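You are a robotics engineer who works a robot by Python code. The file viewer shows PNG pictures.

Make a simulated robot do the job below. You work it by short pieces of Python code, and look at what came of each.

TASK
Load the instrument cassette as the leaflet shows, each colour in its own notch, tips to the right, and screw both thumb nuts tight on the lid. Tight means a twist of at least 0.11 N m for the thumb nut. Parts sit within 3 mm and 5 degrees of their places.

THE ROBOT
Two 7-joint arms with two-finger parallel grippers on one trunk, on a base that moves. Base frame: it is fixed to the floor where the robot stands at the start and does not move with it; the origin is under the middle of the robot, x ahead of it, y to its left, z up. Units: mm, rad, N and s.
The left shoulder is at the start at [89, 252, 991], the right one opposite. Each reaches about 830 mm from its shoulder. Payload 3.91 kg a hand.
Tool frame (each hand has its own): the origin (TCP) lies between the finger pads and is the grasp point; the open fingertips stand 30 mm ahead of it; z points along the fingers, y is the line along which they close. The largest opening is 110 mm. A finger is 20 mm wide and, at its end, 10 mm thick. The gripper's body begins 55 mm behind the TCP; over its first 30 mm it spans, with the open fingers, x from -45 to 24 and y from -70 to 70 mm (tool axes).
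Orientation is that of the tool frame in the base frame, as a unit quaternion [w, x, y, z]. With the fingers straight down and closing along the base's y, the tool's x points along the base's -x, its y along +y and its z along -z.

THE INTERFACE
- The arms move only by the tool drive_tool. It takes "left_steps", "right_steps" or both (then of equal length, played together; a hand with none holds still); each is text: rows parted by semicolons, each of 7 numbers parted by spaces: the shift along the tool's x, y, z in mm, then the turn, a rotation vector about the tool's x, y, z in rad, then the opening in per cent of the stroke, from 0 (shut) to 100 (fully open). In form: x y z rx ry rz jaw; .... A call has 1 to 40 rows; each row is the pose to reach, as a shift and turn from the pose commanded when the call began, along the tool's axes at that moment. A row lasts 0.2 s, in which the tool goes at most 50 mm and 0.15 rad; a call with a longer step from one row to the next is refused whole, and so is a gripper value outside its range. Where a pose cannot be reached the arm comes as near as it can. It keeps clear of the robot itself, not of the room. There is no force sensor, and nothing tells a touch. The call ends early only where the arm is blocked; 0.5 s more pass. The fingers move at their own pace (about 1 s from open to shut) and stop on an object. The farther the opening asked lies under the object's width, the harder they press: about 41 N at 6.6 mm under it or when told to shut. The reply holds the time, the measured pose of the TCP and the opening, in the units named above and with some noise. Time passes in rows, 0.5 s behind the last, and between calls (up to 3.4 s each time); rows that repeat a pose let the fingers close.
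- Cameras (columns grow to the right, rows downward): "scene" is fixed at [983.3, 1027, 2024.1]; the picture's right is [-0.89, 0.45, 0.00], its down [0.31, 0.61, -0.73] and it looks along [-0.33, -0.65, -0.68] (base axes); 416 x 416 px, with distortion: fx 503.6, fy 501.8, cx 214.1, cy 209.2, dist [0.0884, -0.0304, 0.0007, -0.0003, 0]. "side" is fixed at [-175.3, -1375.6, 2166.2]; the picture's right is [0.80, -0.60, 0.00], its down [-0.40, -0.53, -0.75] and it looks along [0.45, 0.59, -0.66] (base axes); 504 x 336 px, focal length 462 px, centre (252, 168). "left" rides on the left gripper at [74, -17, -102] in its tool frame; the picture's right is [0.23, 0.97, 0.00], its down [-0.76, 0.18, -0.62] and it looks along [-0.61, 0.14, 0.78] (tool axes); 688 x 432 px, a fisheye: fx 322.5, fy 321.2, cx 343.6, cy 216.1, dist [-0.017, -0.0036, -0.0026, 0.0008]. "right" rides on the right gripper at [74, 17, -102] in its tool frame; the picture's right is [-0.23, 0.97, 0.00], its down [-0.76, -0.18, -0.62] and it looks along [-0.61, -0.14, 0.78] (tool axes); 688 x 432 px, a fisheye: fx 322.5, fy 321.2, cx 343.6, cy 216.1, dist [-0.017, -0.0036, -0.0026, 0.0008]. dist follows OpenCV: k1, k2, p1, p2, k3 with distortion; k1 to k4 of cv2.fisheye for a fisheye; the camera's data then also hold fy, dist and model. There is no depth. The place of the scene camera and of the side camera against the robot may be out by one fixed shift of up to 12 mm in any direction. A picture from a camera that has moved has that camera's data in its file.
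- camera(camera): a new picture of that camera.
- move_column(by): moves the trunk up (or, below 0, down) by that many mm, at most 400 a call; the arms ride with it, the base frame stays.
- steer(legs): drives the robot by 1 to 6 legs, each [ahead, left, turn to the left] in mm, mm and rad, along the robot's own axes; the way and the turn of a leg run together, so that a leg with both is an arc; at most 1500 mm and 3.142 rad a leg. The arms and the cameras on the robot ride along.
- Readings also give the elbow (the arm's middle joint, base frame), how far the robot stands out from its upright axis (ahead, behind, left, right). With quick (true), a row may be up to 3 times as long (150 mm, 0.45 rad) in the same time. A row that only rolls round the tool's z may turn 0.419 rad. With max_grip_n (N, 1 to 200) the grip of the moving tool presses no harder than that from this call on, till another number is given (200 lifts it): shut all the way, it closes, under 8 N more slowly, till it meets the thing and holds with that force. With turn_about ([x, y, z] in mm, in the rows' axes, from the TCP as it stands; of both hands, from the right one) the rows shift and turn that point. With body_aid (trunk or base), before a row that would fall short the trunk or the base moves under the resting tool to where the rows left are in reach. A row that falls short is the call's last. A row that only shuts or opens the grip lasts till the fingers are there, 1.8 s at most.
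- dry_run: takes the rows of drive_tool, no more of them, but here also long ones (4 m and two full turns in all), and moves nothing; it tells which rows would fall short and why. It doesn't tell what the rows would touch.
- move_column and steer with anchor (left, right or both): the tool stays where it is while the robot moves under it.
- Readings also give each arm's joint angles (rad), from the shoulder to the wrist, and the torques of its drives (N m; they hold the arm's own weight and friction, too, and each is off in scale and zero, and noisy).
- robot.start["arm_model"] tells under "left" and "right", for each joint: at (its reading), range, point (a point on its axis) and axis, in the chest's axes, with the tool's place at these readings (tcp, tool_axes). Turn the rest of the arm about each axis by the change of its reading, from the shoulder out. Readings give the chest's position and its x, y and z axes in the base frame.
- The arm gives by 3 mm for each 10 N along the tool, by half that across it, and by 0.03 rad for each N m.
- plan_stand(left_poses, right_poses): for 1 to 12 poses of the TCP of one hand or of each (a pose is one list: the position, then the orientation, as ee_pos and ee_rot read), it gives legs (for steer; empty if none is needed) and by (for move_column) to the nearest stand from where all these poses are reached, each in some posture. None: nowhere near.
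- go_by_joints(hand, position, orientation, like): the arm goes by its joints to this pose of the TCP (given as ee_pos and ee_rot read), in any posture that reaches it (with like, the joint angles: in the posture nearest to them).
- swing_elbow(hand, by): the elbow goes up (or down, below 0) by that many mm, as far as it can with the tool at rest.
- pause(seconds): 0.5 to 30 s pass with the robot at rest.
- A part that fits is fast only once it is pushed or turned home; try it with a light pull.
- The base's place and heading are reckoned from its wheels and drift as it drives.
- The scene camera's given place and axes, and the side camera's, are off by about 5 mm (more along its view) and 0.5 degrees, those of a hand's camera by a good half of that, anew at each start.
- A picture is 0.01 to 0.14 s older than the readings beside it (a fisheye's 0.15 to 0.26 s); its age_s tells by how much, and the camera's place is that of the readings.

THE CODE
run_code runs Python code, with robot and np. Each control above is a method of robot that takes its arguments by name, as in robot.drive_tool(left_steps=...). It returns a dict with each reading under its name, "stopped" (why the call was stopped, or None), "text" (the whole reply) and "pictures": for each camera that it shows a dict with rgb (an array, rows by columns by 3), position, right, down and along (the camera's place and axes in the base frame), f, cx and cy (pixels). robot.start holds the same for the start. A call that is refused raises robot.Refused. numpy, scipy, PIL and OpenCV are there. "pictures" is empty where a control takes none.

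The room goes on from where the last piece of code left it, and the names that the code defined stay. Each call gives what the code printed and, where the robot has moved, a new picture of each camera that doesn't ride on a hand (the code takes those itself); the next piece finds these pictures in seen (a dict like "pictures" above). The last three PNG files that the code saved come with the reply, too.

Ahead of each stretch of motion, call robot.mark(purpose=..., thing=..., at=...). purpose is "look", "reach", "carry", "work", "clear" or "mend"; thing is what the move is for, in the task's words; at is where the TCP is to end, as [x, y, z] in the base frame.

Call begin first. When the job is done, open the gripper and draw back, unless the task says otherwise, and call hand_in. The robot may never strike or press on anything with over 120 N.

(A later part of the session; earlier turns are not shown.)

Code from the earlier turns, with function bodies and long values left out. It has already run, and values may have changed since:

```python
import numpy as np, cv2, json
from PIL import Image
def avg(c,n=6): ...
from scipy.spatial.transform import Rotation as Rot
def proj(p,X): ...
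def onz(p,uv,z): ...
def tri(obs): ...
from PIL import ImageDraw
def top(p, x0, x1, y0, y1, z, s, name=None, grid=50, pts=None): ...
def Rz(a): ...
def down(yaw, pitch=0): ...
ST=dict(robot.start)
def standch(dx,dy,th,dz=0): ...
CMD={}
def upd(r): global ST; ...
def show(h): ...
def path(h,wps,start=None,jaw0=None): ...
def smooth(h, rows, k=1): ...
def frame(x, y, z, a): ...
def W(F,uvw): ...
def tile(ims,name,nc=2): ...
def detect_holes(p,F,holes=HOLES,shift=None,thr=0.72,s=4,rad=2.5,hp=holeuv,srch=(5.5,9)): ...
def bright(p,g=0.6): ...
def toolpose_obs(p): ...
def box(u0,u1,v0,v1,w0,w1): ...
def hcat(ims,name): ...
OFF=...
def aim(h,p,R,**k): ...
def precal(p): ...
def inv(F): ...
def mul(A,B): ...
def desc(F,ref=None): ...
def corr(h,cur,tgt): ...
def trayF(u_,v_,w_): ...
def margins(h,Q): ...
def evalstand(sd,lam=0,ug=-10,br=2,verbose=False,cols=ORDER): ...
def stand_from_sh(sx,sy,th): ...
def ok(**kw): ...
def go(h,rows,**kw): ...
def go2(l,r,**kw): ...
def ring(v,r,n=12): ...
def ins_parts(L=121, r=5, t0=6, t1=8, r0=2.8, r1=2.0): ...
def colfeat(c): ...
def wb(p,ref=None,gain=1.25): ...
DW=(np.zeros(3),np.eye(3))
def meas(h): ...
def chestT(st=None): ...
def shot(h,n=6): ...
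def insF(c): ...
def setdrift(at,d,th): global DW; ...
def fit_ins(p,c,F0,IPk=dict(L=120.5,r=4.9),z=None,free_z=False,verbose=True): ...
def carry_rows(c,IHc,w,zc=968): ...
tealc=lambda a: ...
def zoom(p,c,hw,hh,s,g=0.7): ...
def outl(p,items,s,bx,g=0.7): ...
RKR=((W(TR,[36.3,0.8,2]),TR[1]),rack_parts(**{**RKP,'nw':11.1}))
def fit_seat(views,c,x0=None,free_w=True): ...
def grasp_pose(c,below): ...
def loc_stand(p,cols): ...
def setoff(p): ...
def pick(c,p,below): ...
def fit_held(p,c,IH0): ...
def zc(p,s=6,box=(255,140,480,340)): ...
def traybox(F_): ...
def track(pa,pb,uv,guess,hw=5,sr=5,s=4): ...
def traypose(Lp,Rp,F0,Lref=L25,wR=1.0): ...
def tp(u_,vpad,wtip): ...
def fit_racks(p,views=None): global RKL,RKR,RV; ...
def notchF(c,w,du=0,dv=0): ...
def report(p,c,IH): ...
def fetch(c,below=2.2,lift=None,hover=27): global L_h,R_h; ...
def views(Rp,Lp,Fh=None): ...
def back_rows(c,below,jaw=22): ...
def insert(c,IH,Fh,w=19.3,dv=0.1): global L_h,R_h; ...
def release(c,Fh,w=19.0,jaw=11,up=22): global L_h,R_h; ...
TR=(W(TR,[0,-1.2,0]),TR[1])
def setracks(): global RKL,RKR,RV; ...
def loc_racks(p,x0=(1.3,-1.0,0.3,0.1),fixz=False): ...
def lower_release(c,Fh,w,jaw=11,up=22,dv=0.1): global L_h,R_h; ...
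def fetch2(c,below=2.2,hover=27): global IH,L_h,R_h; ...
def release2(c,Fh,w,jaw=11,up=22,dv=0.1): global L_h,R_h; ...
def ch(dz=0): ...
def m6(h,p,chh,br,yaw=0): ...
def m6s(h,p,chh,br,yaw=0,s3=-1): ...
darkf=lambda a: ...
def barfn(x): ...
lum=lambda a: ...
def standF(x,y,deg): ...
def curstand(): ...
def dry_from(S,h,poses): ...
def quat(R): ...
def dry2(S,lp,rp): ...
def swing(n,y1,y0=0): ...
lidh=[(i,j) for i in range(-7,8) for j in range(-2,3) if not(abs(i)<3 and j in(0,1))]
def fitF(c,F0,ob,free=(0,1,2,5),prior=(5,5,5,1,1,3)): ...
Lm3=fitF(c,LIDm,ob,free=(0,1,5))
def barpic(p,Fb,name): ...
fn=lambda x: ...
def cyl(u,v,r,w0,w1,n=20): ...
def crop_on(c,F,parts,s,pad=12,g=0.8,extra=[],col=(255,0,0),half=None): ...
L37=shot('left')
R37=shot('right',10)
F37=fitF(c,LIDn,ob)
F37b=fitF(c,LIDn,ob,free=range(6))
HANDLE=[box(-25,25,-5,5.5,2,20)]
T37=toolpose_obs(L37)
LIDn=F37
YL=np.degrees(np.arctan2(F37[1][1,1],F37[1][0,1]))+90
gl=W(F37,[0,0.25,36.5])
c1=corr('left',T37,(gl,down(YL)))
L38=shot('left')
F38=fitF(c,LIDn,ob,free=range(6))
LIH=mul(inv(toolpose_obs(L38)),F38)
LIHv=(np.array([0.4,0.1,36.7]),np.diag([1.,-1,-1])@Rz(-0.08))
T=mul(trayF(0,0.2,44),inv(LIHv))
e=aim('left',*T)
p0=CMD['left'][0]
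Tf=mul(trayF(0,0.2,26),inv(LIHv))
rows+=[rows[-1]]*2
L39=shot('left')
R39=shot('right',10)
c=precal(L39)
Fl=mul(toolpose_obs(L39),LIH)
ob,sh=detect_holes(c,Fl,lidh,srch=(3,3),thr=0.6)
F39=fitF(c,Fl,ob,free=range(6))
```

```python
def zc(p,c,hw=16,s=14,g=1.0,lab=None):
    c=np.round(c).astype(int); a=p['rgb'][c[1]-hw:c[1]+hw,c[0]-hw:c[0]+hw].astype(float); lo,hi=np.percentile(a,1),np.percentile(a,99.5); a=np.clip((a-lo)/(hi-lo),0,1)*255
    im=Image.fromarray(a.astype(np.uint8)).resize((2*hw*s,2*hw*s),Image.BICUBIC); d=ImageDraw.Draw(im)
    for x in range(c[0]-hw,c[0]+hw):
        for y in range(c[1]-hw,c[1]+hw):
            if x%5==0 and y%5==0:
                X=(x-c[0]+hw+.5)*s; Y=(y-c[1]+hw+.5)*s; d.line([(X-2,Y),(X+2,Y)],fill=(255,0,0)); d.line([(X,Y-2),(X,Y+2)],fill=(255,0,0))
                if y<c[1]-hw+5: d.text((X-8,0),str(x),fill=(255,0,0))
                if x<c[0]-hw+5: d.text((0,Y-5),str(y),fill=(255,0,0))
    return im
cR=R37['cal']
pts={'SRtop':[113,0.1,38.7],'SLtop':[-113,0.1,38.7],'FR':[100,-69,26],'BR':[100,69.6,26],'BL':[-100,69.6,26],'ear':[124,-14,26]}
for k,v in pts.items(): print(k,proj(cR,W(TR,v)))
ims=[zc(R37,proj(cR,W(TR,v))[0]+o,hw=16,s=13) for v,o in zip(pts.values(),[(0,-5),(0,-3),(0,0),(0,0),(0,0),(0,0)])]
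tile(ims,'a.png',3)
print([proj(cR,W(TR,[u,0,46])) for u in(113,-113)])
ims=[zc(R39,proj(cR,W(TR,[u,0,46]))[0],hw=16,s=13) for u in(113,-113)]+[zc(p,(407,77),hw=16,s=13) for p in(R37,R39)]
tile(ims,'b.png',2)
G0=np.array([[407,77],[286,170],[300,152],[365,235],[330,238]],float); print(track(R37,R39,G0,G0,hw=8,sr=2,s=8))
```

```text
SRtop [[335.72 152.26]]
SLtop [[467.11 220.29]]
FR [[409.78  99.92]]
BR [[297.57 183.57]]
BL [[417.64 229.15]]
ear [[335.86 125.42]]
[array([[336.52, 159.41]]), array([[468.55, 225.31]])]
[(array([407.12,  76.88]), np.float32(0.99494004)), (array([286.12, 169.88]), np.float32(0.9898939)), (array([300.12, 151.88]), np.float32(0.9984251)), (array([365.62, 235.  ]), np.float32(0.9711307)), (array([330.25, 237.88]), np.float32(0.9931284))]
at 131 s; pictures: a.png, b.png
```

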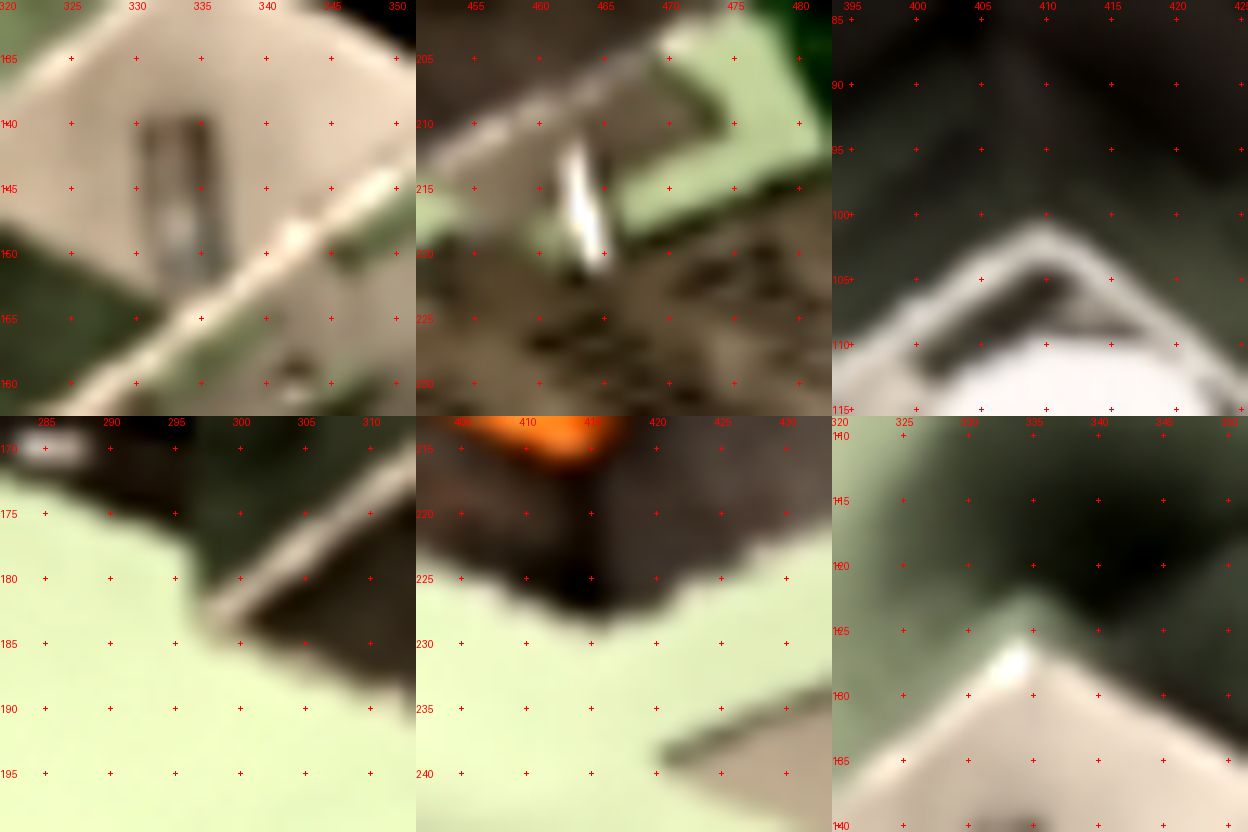

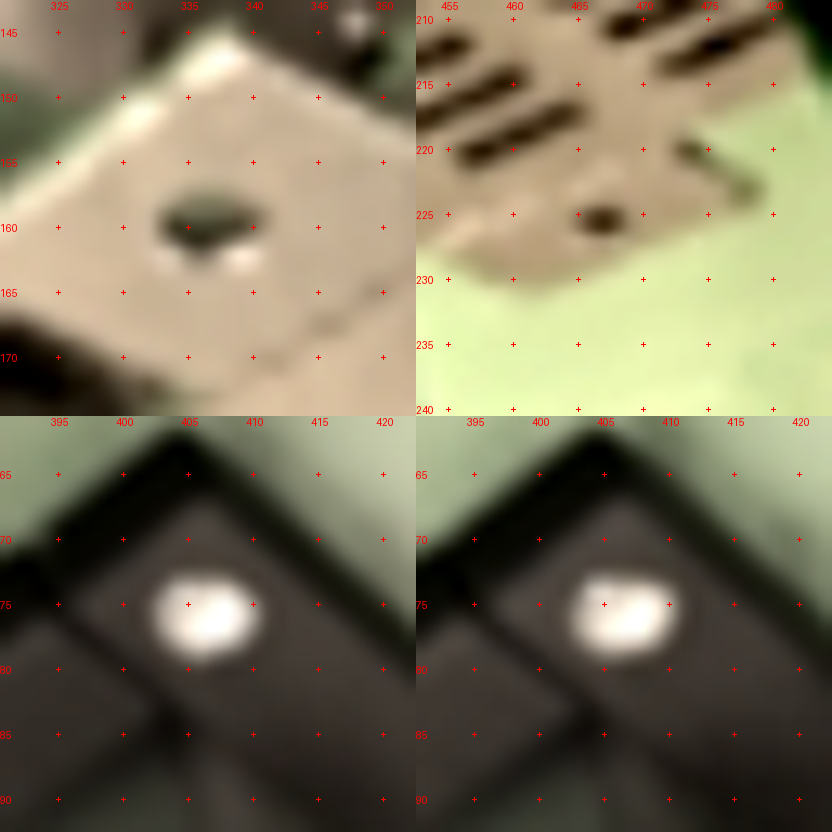

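```python
cur=(W(TR,[-0.8,-0.6,44]),TR[1]@Rz(-0.15))
c1=corr('left',cur,trayF(0,0,41.5)); c2=corr('left',cur,trayF(0,0,34))
go('left',path('left',[dict(p=c1[0],R=c1[1],n=1),dict(p=c2[0],R=c2[1],n=3,hold=2)]))
L40=shot('left'); R40=shot('right',10)
c=precal(L40); Fl=mul(toolpose_obs(L40),LIH); ob,sh=detect_holes(c,Fl,lidh,srch=(3,3),thr=0.6); F40=fitF(c,Fl,ob,free=range(6)); print(desc(F40,TR))
zoom(R40,(380,160),110,100,6).save('a.png')
tile([zc(R40,proj(cR,W(TR,[u,0,36]))[0],hw=16,s=13) for u in(113,-113)],'b.png',2); print([proj(cR,W(TR,[u,0,36])) for u in(113,-113)])
```

```text
left t 132.0 pos [ 475.02 -289.94  952.1 ] err [-0.99 -0.05  1.19] rot err deg [-0.24  0.28 -0.19] open 13.2 stopped None
   q [2.658, -0.019, -1.6, 1.52, -1.114, 1.559, 0.143] tau [17.48, 5.09, 8.98, -3.56, 0.08, -0.05, 0.02] elbow [455.1, 20.5, 1131.8] chest [128.8, -177.9, 999.8]
fitF n 35 res 0.24 [-0.04  0.03 -0.61  0.4   0.04 -0.05]
pos [ 1.5  -1.77 33.8 ] rot [-0.19 -0.64 -0.23]
[array([[335.54, 149.59]]), array([[466.67, 218.41]])]
at 132 s; pictures: scene, side, a.png, b.png
```

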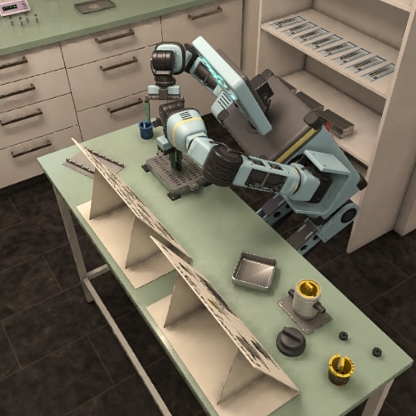

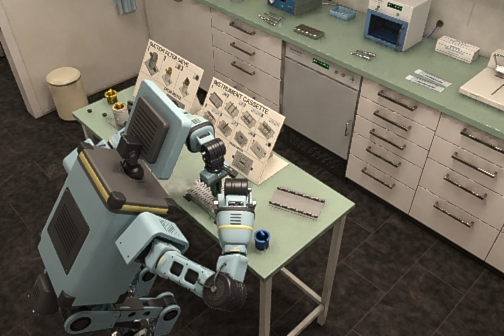

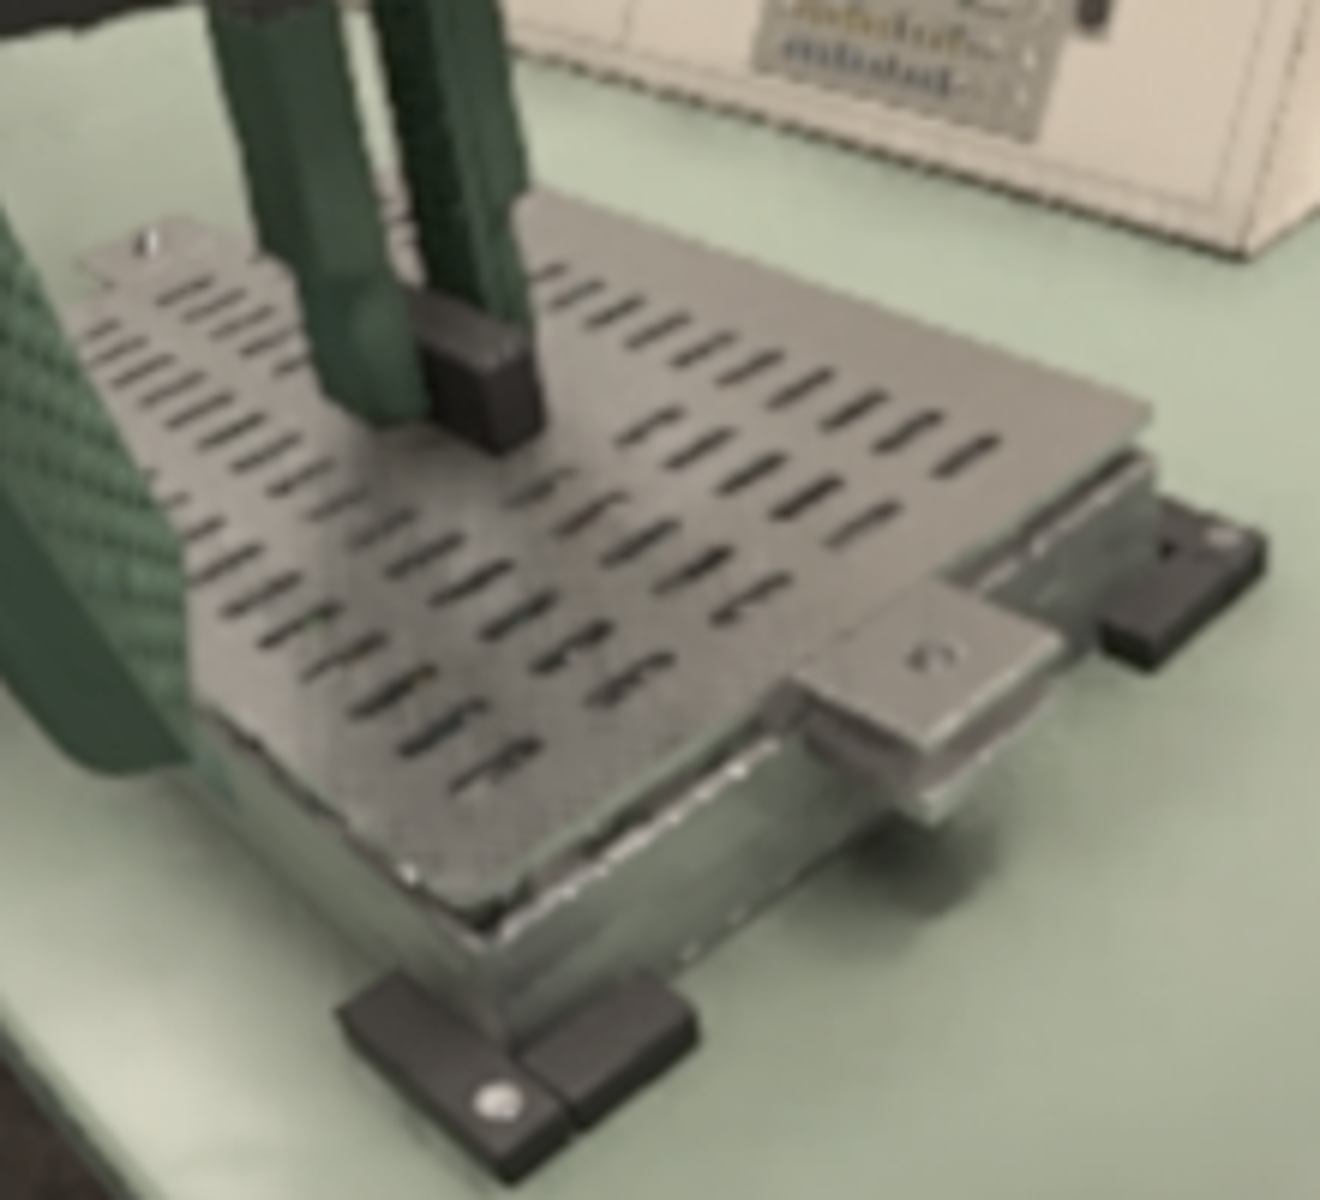

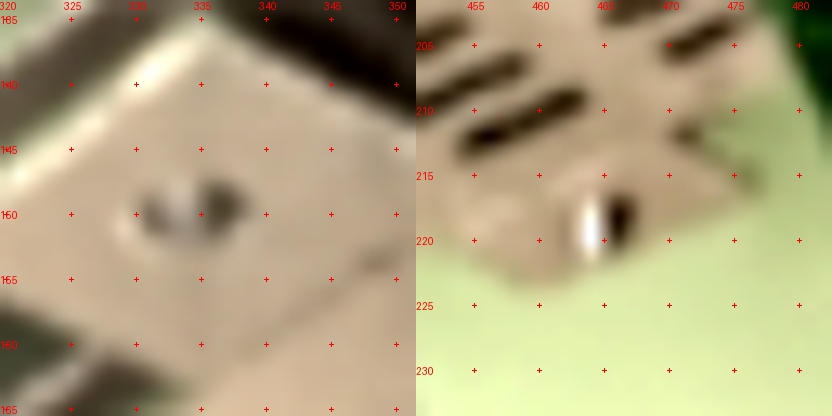

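```python
p0=CMD['left'][0]
go('left',path('left',[dict(p=p0+[0,0,-9.5],n=3,hold=1)]))
L41=shot('left'); R41=shot('right',10)
c=precal(L41); Fl=mul(toolpose_obs(L41),LIH); ob,sh=detect_holes(c,Fl,lidh,srch=(3,3),thr=0.6); F41=fitF(c,Fl,ob,free=range(6)); print(desc(F41,TR))
zoom(R41,(380,160),110,100,6).save('a.png')
SC3=avg('scene',8); SD3=avg('side',8)
hcat([Image.fromarray(bright(SC3,0.8)['rgb']).crop((230,220,416,416)).resize((930,980),Image.BICUBIC),Image.fromarray(bright(SD3,0.8)['rgb']).crop((50,60,170,220)).resize((720,960),Image.BICUBIC)],'b.png')
```

```text
left t 132.9 pos [ 475.72 -289.14  945.3 ] err [-0.29  0.75  3.89] rot err deg [ 0.1   0.13 -0.26] open 13.2 stopped None
   q [2.651, -0.021, -1.607, 1.529, -1.124, 1.55, 0.147] tau [14.31, 3.57, 6.31, -2.7, -0.02, -0.19, 0.07] elbow [459.4, 20.7, 1130.5] chest [128.4, -177.8, 999.9]
fitF n 35 res 0.29 [-0.01  0.06 -0.58  0.75 -0.06 -0.04]
pos [ 1.58 -1.54 27.41] rot [ 0.37 -0.52 -0.27]
at 133 s; pictures: scene, side, a.png, b.png
```

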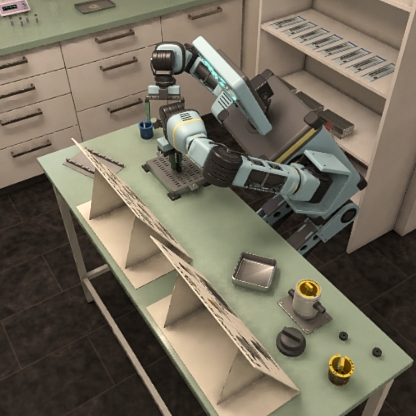

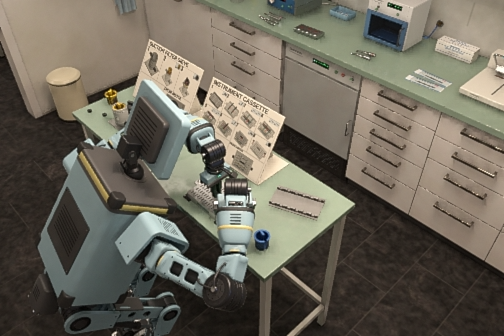

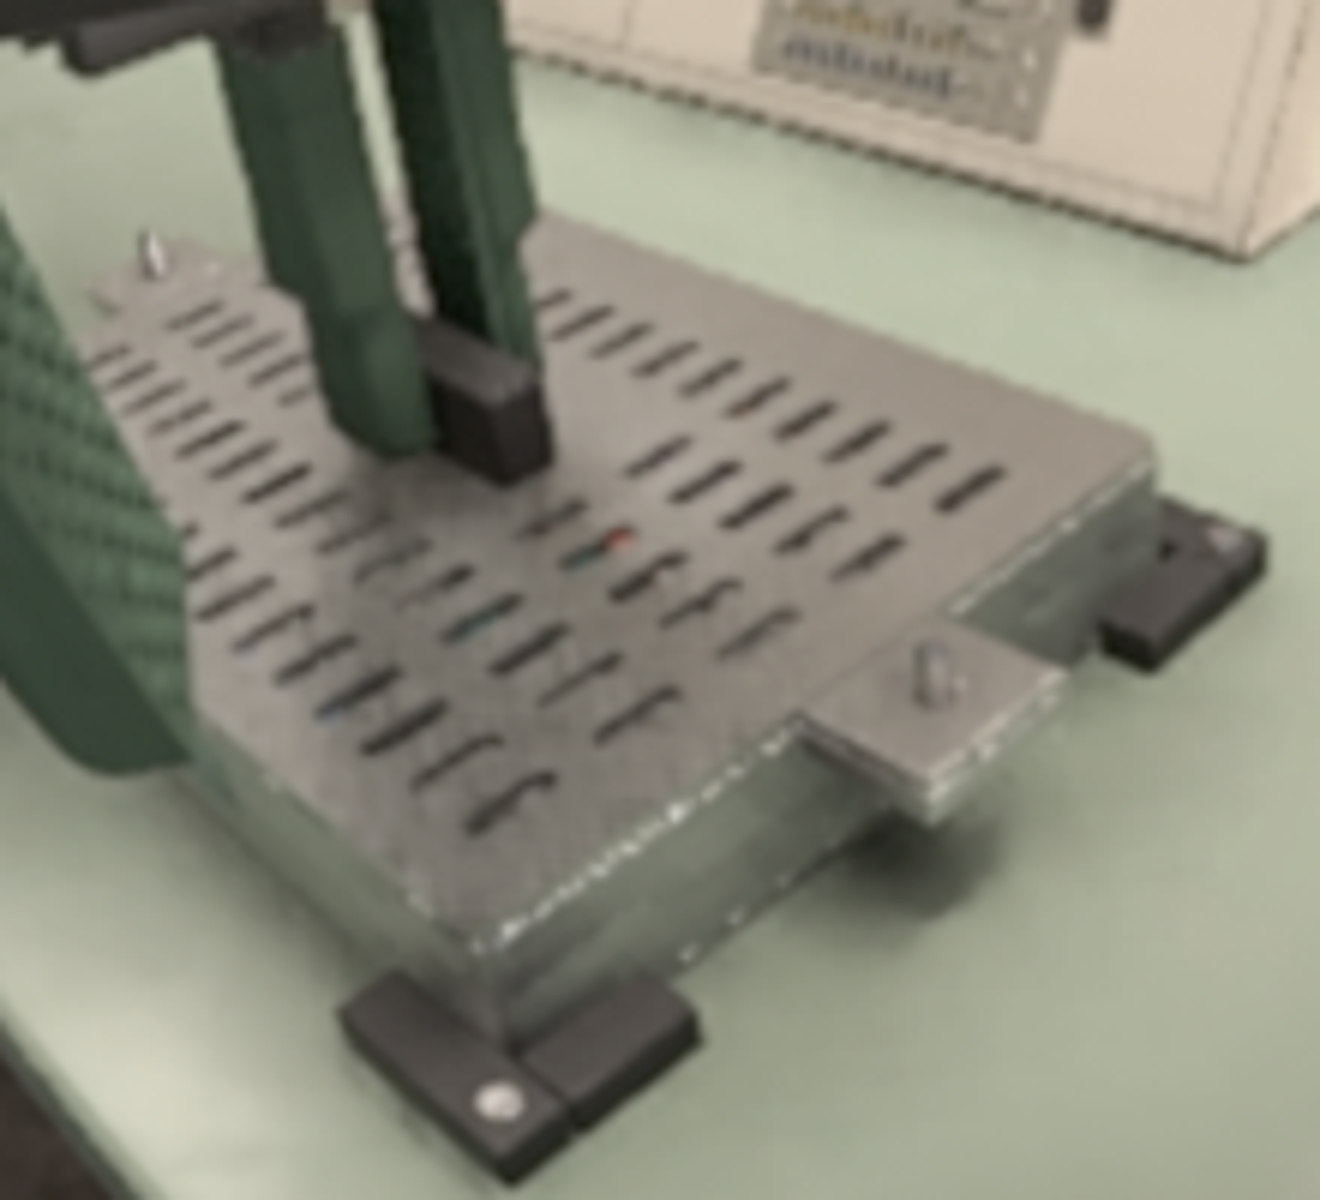

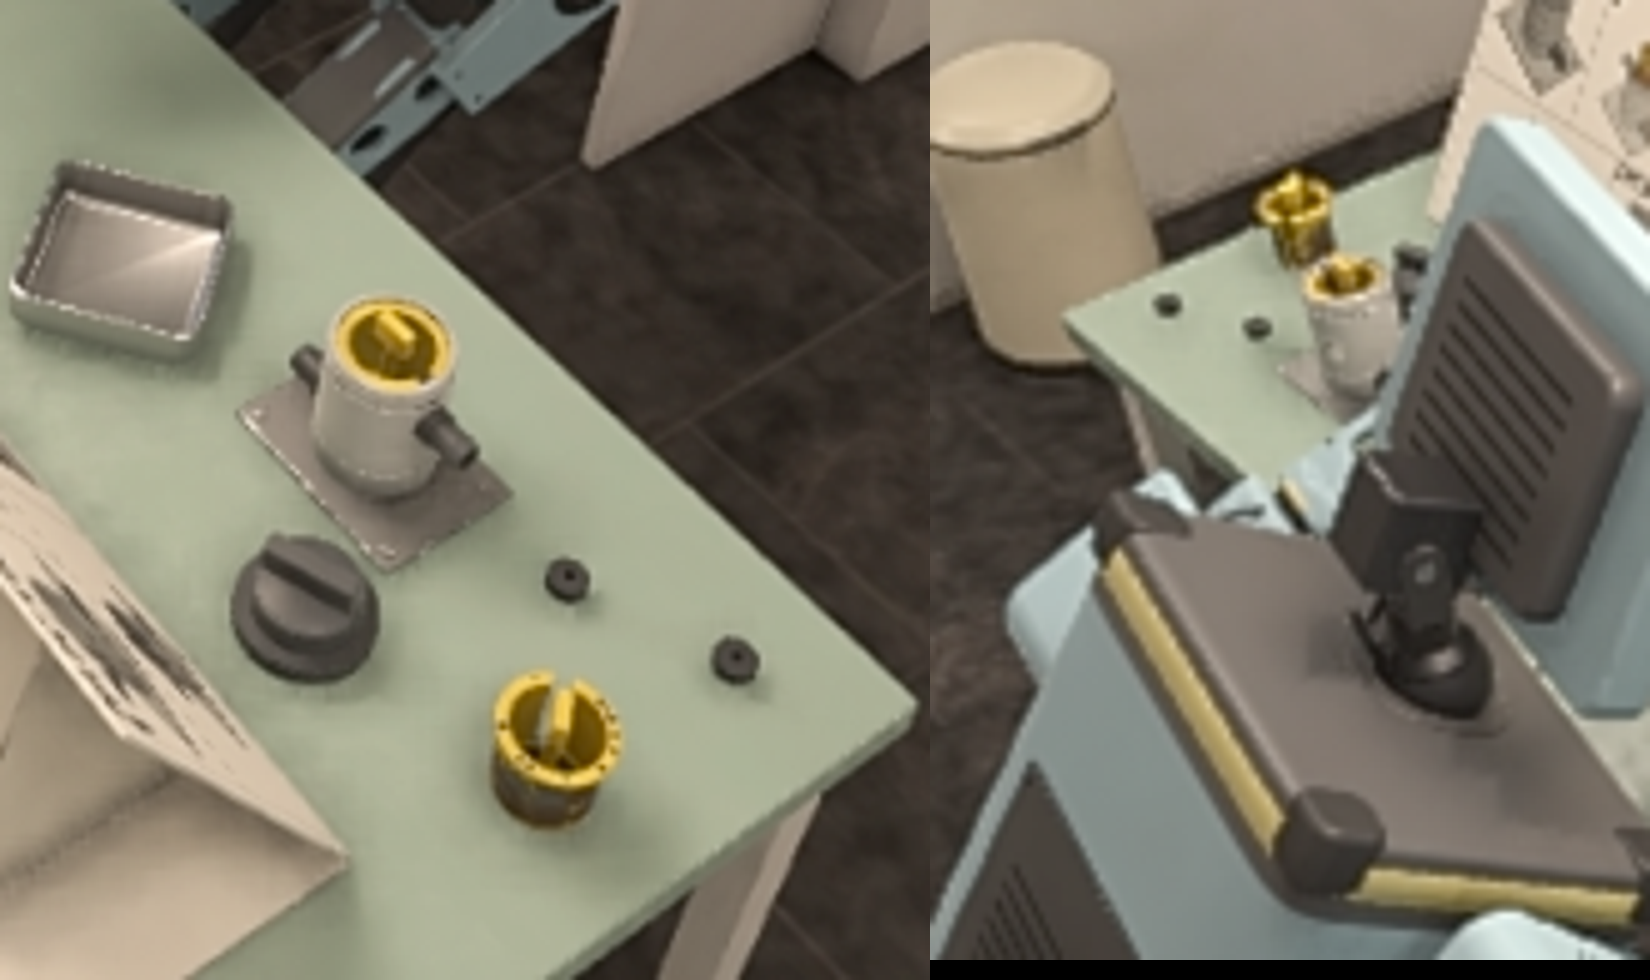

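```python
def sc(X,Y): return np.array([230+X/5-.5,220+Y/5-.5])
def sd(X,Y): return np.array([50+(X-930)/6-.5,60+Y/6-.5])
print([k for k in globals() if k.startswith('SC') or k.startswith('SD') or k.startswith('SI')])
for nm,a,b in[('n1',(567,578),(1257,326)),('n2',(736,658),(1168,303)),('filter top',(395,342),(1345,277)),('sieve top',(558,728),(1295,205)),('table corner',(917,706),(1064,316))]:
    print(nm,tri([(SC3,sc(*a)),(SD3,sd(*b))]),onz(SC3,sc(*a),890))
for nm,a,z in[('spout end',(466,452),950),('spout end',(466,452),935),('spout2',(303,357),945),('plate',(513,492),884),('plate',(392,570),884),('plate',(237,412),884),('cap',(305,608),895),('leaflet2 corner',(347,858),881),('shelf foot',(592,168),0),('shelf foot2',(818,48),0),('dish',(200,335),910),('dish',(230,200),910),('dish',(68,163),910),('dish',(12,290),910),('edge',(160,0),881)]:
    print(nm,z,np.round(onz(SC3,sc(*a),z)))
print('bin',np.round(onz(SD3,sd(1060,345),0)))
# check of the fixed cameras against the lid's right and left stud
print(proj(SC3,W(TR,[[-113,0.5,33],[124,14,28],[-100,69,28],[100,69,28]])))
hcat([Image.fromarray(bright(SC3,0.7)['rgb']).resize((832,832),Image.BICUBIC),Image.fromarray(bright(SD3,0.7)['rgb']).crop((0,0,416,336)).resize((1030,832),Image.BICUBIC)],'a.png')
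top(bright(SC3,0.6),-900,700,-600,1200,0,0.6,'b.png',grid=200)
```

```text
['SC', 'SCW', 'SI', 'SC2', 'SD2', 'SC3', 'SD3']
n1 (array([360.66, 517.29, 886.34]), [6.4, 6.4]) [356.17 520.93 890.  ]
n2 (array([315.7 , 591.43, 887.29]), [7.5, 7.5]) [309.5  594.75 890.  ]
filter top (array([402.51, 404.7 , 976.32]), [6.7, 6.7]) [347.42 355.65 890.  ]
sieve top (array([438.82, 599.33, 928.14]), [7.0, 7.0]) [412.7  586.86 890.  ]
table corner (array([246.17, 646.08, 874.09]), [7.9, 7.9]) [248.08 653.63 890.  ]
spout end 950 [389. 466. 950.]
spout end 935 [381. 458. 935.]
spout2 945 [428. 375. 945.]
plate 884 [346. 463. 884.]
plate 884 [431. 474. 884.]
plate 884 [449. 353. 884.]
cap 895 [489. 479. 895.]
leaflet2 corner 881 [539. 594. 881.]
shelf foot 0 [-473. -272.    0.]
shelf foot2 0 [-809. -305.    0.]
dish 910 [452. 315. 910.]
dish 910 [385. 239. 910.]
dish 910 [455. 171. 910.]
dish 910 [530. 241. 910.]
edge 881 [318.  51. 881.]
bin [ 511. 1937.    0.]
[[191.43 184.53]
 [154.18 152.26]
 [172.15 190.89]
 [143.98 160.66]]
at 133 s; pictures: a.png, b.png
```

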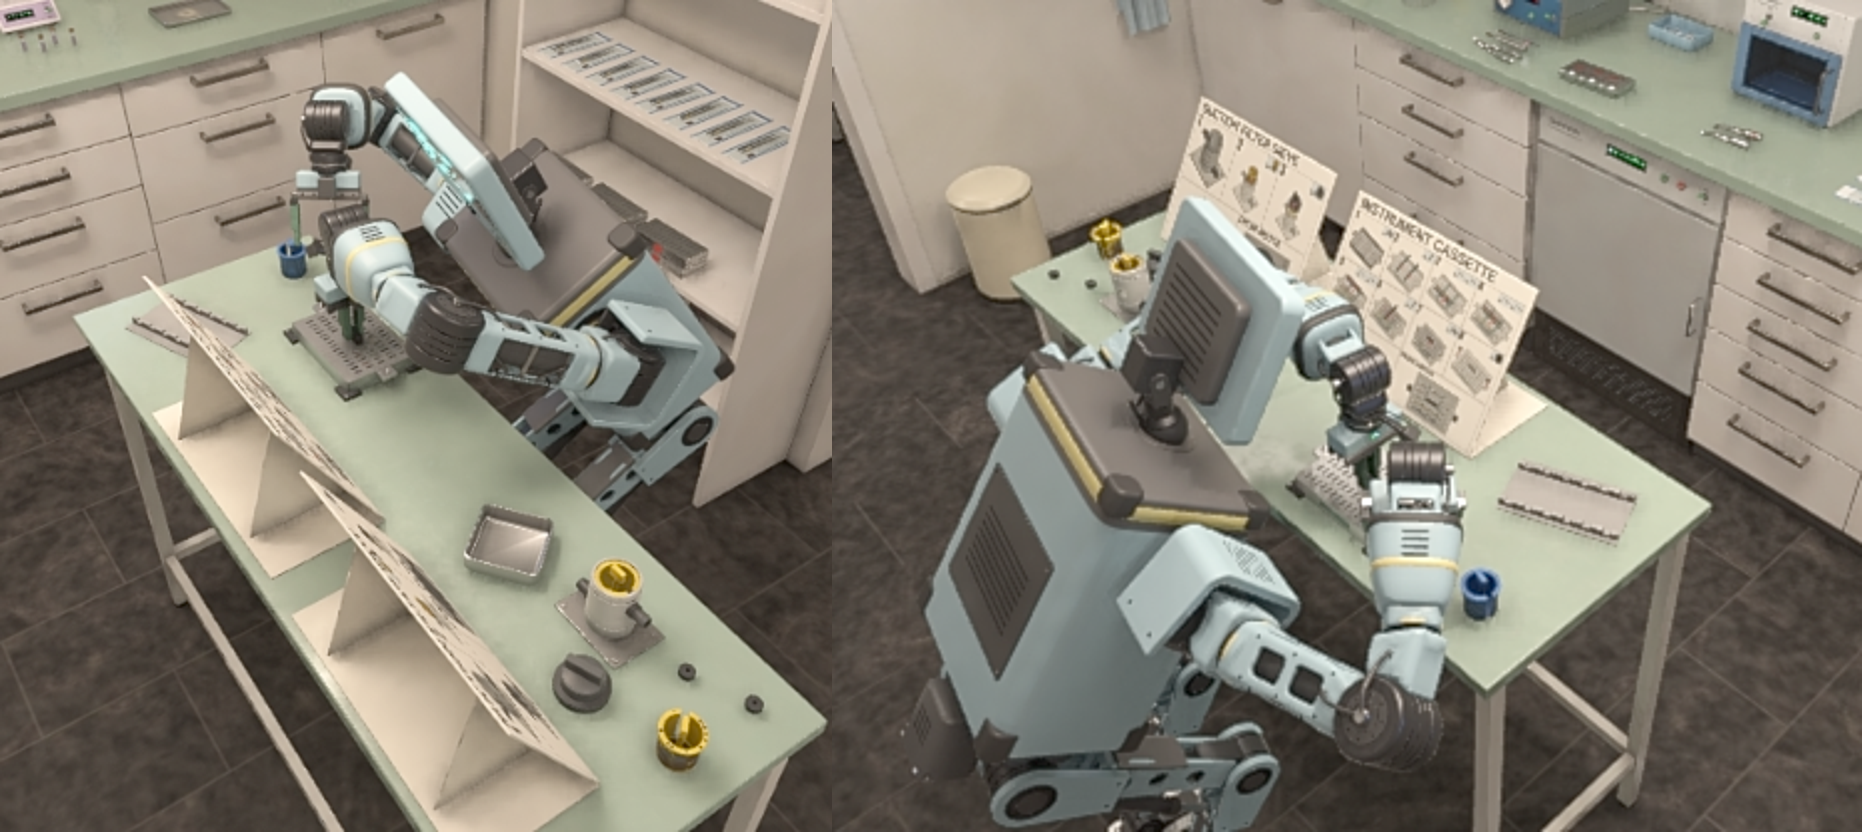

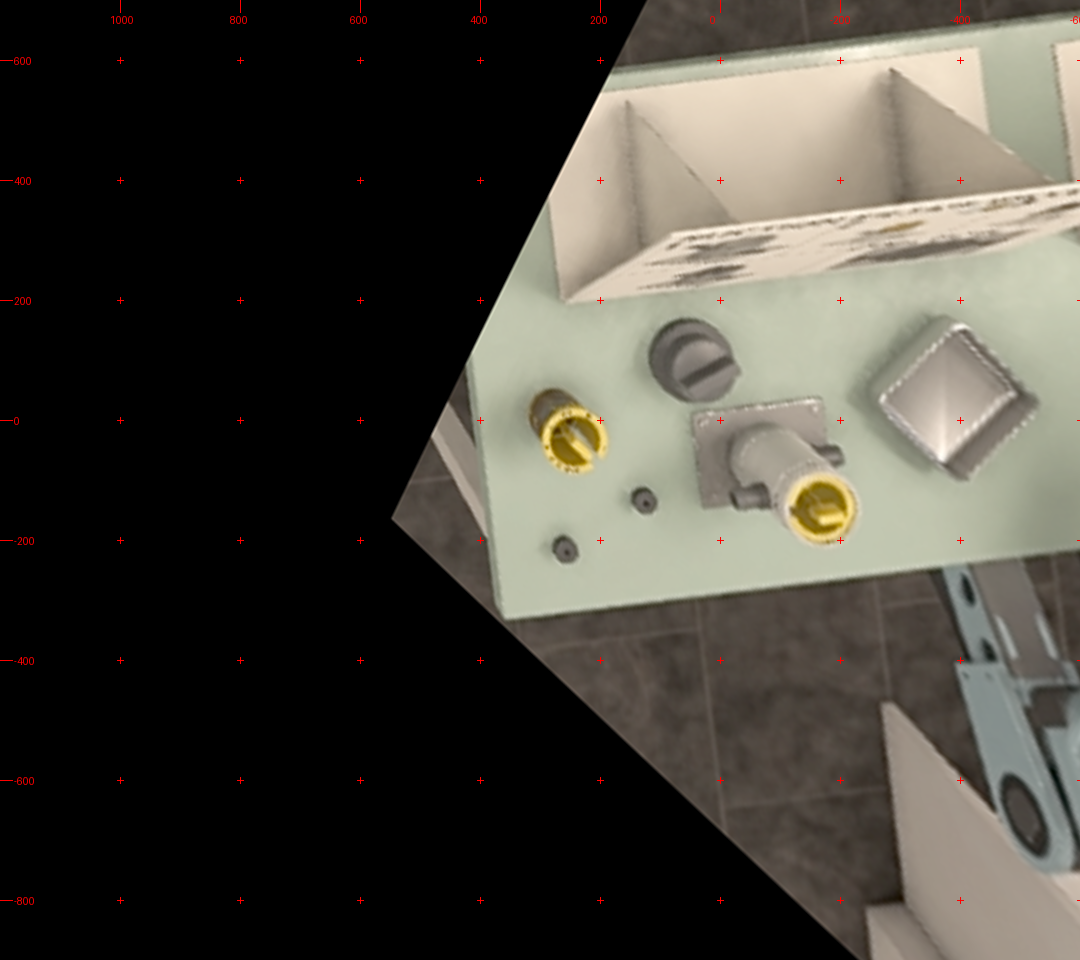

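```python
N1=np.array([358,519,915.]); N2=np.array([312.5,593,915.])
SL=W(TR,[-113,0.6,0]); SR=W(TR,[113,0.6,0]); SL[2]=SR[2]=0
b_now=(50.4,-172.4,-3.3)
def curstand(): return standF(*b_now)
c_=chestT()
for h,br,p in(('left',1,SL),('right',2,SR)):
    print(h,[ (y,m6(h,p+[0,0,945],c_,br,y)) for y in(0,)])
print(m6('right',SR+[0,0,945],standch(55,-200,-3),2),m6('left',SL+[0,0,945],standch(55,-200,-3),1))
SB=(-73,328,44.7)
cB=standch(*SB); print(m6('left',N2,cB,1),m6('right',N1,cB,2))
D_=mul(mul(DW,standF(*SB)),inv(mul(DW,curstand())))
Lt=(np.array([500,-280,1062.]),down(135)); Rt=(np.array([440,-485,1075.]),down(80,20))
print('at B',mul(D_,Lt)[0],mul(D_,Rt)[0])
LB=mul(D_,Lt); RB=mul(D_,Rt)
lp=[LB,(N2+[0,0,25],down(235)),(N2,down(235)),(N2+[-10,12,60],down(250)),([205,660,1062],down(285)),([205,660,1062],down(285)),([205,660,1062],down(285)),([205,660,1062],down(285))]
rp=[RB,([420,410,1075],down(180,5)),([420,410,1075],down(180,5)),([410,430,1075],down(200)),([370,500,1060],down(245)),(N1+[0,0,25],down(280)),(N1,down(280)),(N1+[0,0,147],down(280))]
print(dry2(SB,lp,rp))
lp=[Lt,(SL+[0,0,1060],down(240)),(SL+[0,0,950],down(255)),(SL+[0,0,940],down(255)),(SL+[0,0,940],down(120)),(SL+[0,0,940],down(0)),(SL+[0,0,940],down(-65))]
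rp=[Rt,(SR+[0,-30,1060],down(200)),(SR+[0,0,950],down(225)),(SR+[0,0,940],down(225)),(SR+[0,0,940],down(100)),(SR+[0,0,940],down(-20)),(SR+[0,0,940],down(-95))]
print(dry2(b_now,lp,rp))
```

```text
left [(0, (np.float64(0.37), [2.56, 0.32, -1.49, 1.91, -1.19, 1.64, -1.46]))]
right [(0, (np.float64(0.24), [-0.54, 2.32, 1.55, 2.02, 1.94, -1.7, 1.16]))]
(np.float64(0.19), [-0.54, 2.37, 1.56, 2.04, 1.95, -1.68, 1.24]) (np.float64(0.37), [2.56, 0.39, -1.49, 1.98, -1.18, 1.63, -1.47])
(np.float64(0.4), [2.51, -0.0, -1.58, 1.5, -1.26, 1.58, -2.42]) (np.float64(0.18), [-0.63, 2.38, 1.58, 2.09, 1.88, -1.65, 2.12])
at B [ 311.15  592.01 1062.  ] [ 423.35  410.25 1075.  ]
every row is in reach
every row is in reach
at 133 s; pictures: scene, side
```

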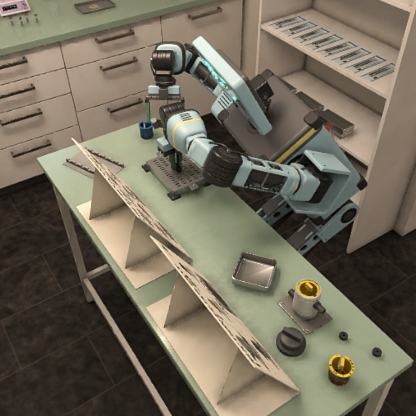

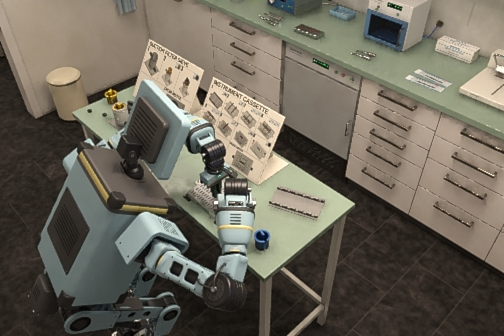

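```python
OFF['left']=(np.zeros(3),np.zeros(3)); OFF['right']=(np.zeros(3),np.zeros(3))
p0=CMD['left'][0]
robot.mark(purpose='clear',thing='lid',at=[500,-280,1062])
go('left',path('left',[dict(p=p0+[0,0,2],jaw=14,n=1),dict(jaw=24,n=1)]),quiet=True)
ll=path('left',[dict(p=p0+[0,0,28],n=1,jaw=28),dict(p=Lt[0],R=Lt[1],n=5,jaw=40)]); ll=smooth('left',ll)
rr=path('right',[dict(p=Rt[0],R=Rt[1],n=6)])
go2(ll+[ll[-1]]*2,rr)
L42=shot('left'); R42=shot('right')
c=precal(L42); Fl=trayF(0,0.6,26.5); ob,sh=detect_holes(c,Fl,lidh,srch=(4,4),thr=0.55); F42=fitF(c,Fl,ob); print(desc(F42,TR))
Image.fromarray(bright(L42,0.9)['rgb']).rotate(180).resize((1376,864),Image.BICUBIC).save('a.png')
Image.fromarray(bright(R42,0.9)['rgb']).rotate(180).resize((1376,864),Image.BICUBIC).save('b.png')
```

```text
left t 135.6 pos [ 499.68 -279.58 1062.9 ] err [-0.32  0.42  0.9 ] rot err deg [-0.02  0.26 -0.36] open 44.2 stopped None
   q [2.847, -0.045, -1.592, 1.236, -0.941, 1.726, 0.597] tau [16.97, 6.19, 6.84, -4.05, 0.1, -0.14, 0.06] elbow [421.6, 11.0, 1187.3] chest [127.7, -177.3, 1001.1]
right t 135.6 pos [ 439.6  -484.53 1074.7 ] err [-0.4   0.47 -0.3 ] rot err deg [ 0.16 -0.19 -0.08] open 109.9 stopped None
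   q [-0.239, 1.988, 1.583, 1.916, 2.288, -1.756, -0.497] tau [11.24, 5.62, 6.53, -2.83, 0.03, 0.39, -0.11] elbow [235.1, -727.2, 1092.7] chest [127.7, -177.3, 1001.1]
fitF n 61 res 0.22 [ 1.15 -2.09 -0.04 -0.31]
pos [ 1.15 -1.49 26.46] rot [ 0.    0.   -0.31]
at 136 s; pictures: scene, side, a.png, b.png
```

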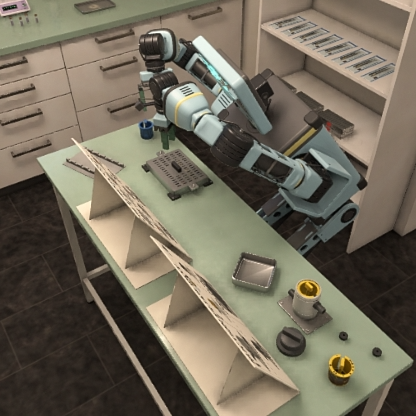

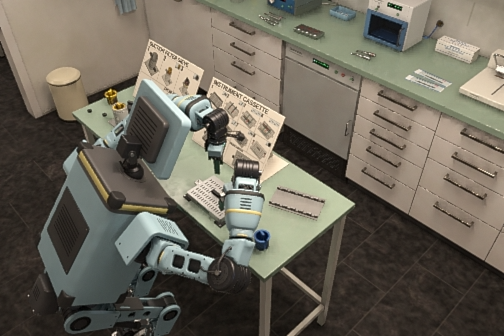

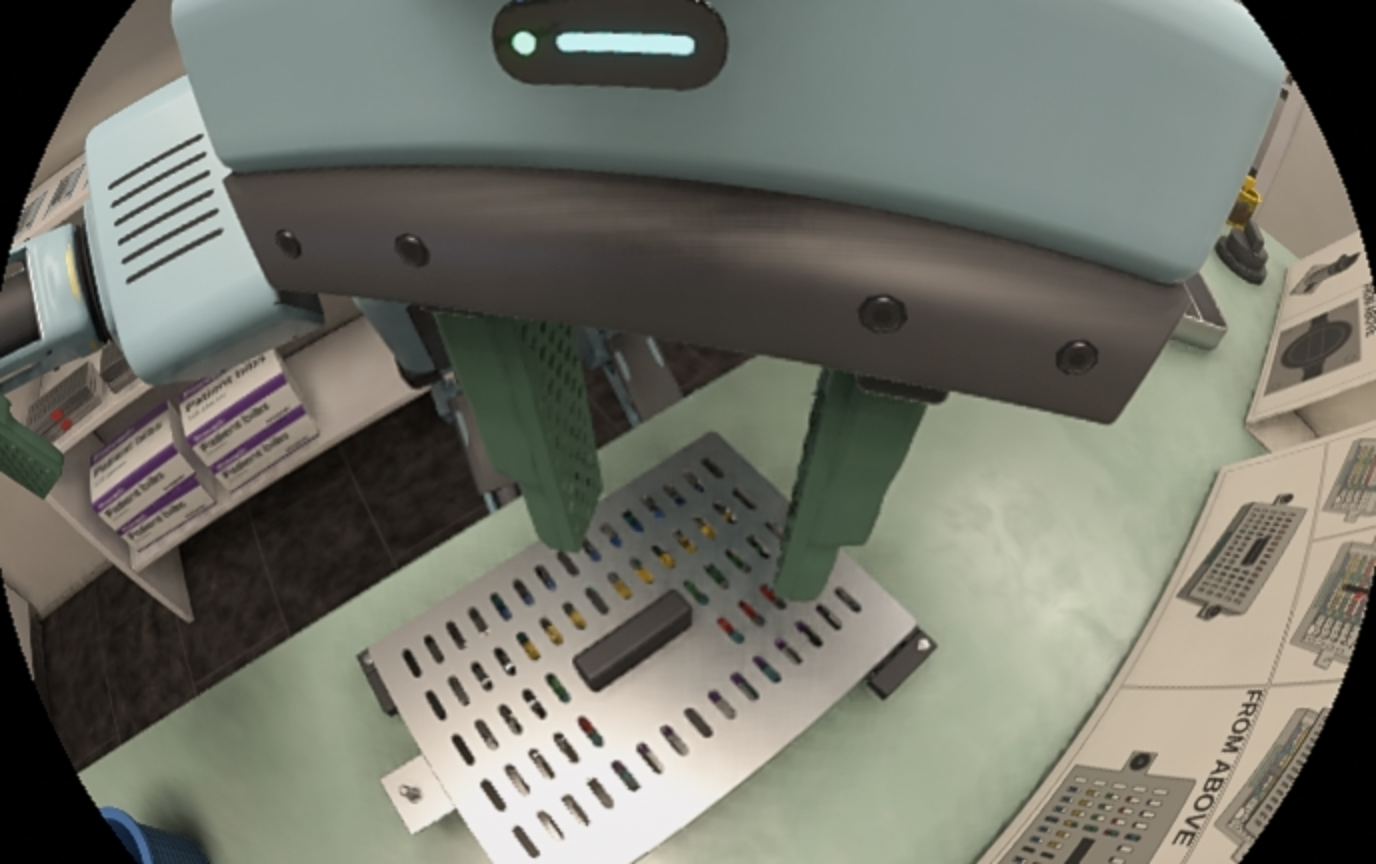

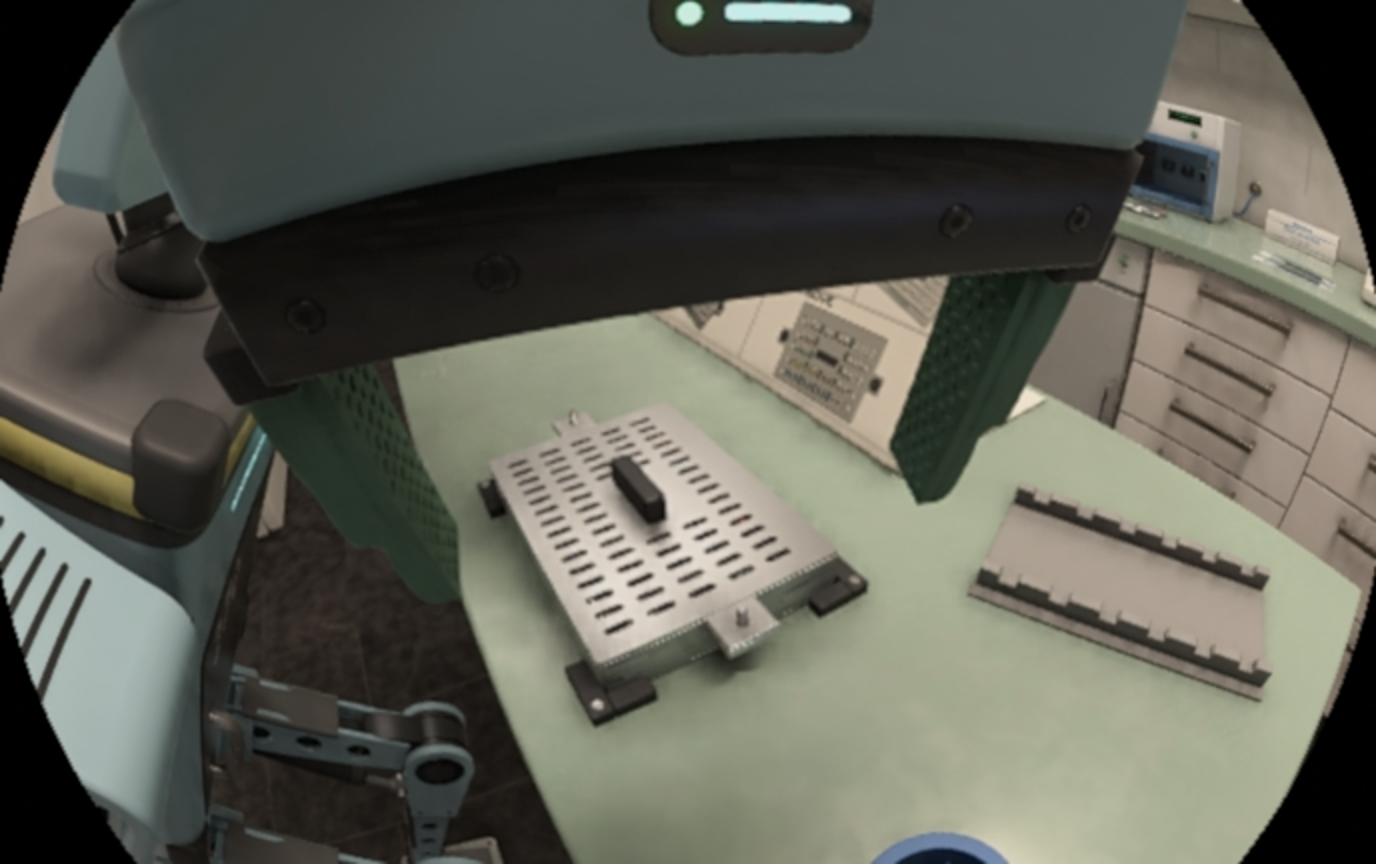

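```python
def arcleg(a,b):
    d=np.array(b[:2])-np.array(a[:2]); th=np.radians(b[2]-a[2]); m=np.radians(a[2])+th/2
    v=np.array([[np.cos(m),np.sin(m)],[-np.sin(m),np.cos(m)]])@d*((th/2)/np.sin(th/2) if abs(th)>1e-6 else 1); return [float(v[0]),float(v[1]),float(th)]
def drive(leg):
    pre={h:(meas(h),CMD[h]) for h in CMD}; c0=chestT()
    r=robot.steer(legs=[leg]); upd(r); c1=chestT()
    print('stopped',r['stopped'],'base',ST['robot x, y, heading'],'t',ST['time'])
    A=np.array([pre[h][0][0] for h in CMD]+[c0[0]]); B=np.array([meas(h)[0] for h in CMD]+[c1[0]])
    Rr=c1[1]@c0[1].T; th=np.degrees(np.arctan2(Rr[1,0],Rr[0,0])); Rr=Rz(th); t=(B-A@Rr.T).mean(0); print('turn',th,'resid',np.round(B-A@Rr.T-t,1).tolist()); t[2]=0
    for h in CMD: CMD[h]=mul((t,Rr),CMD[h]); show(h)
    return th
leg=arcleg(b_now,SB); print(leg)
robot.mark(purpose='reach',thing='thumb nuts',at=[312.5,593,915])
th=drive(leg)
L43=shot('left'); R43=shot('right')
NUT=[cyl(0,0,11,6,12),cyl(0,0,6,0,6)]
it=[(frame(*N1[:2],880.8,0),NUT,(255,0,0)),(frame(*N2[:2],880.8,0),NUT,(255,0,0))]
outl(precal(L43),it,2,[0,0,688,432],g=0.8).save('a.png'); outl(precal(R43),it,2,[0,0,688,432],g=0.8).save('b.png')
```

```text
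[63.279346890342595, 526.991302359092, 0.8377580409572782]
stopped None base [-58.3, 306.2, 0.808] t 140.7
turn 49.73973139389444 resid [[-0.8, -0.9, -1.3], [1.1, -0.8, 0.1], [-0.3, 1.8, 1.2]]
left t 140.7 pos [ 314.21  578.   1061.6 ] err [-1.35 -0.92 -0.4 ] rot err deg [-0.22 -0.12 -0.37] open 44.2 stopped None
   q [2.847, -0.045, -1.592, 1.236, -0.941, 1.726, 0.597] tau [16.81, 5.42, 6.48, -4.7, 0.01, 0.02, 0.05] elbow [37.8, 709.7, 1185.4] chest [-6.9, 361.1, 1002.3]
right t 140.7 pos [ 433.69  399.81 1074.8 ] err [ 0.47 -0.84 -0.2 ] rot err deg [0.42 0.14 0.  ] open 109.9 stopped None
   q [-0.239, 1.988, 1.581, 1.915, 2.288, -1.758, -0.497] tau [11.57, 5.61, 6.6, -2.88, 0.17, 0.37, -0.07] elbow [482.1, 89.1, 1093.6] chest [-6.9, 361.1, 1002.3]
at 141 s; pictures: scene, side, a.png, b.png
```

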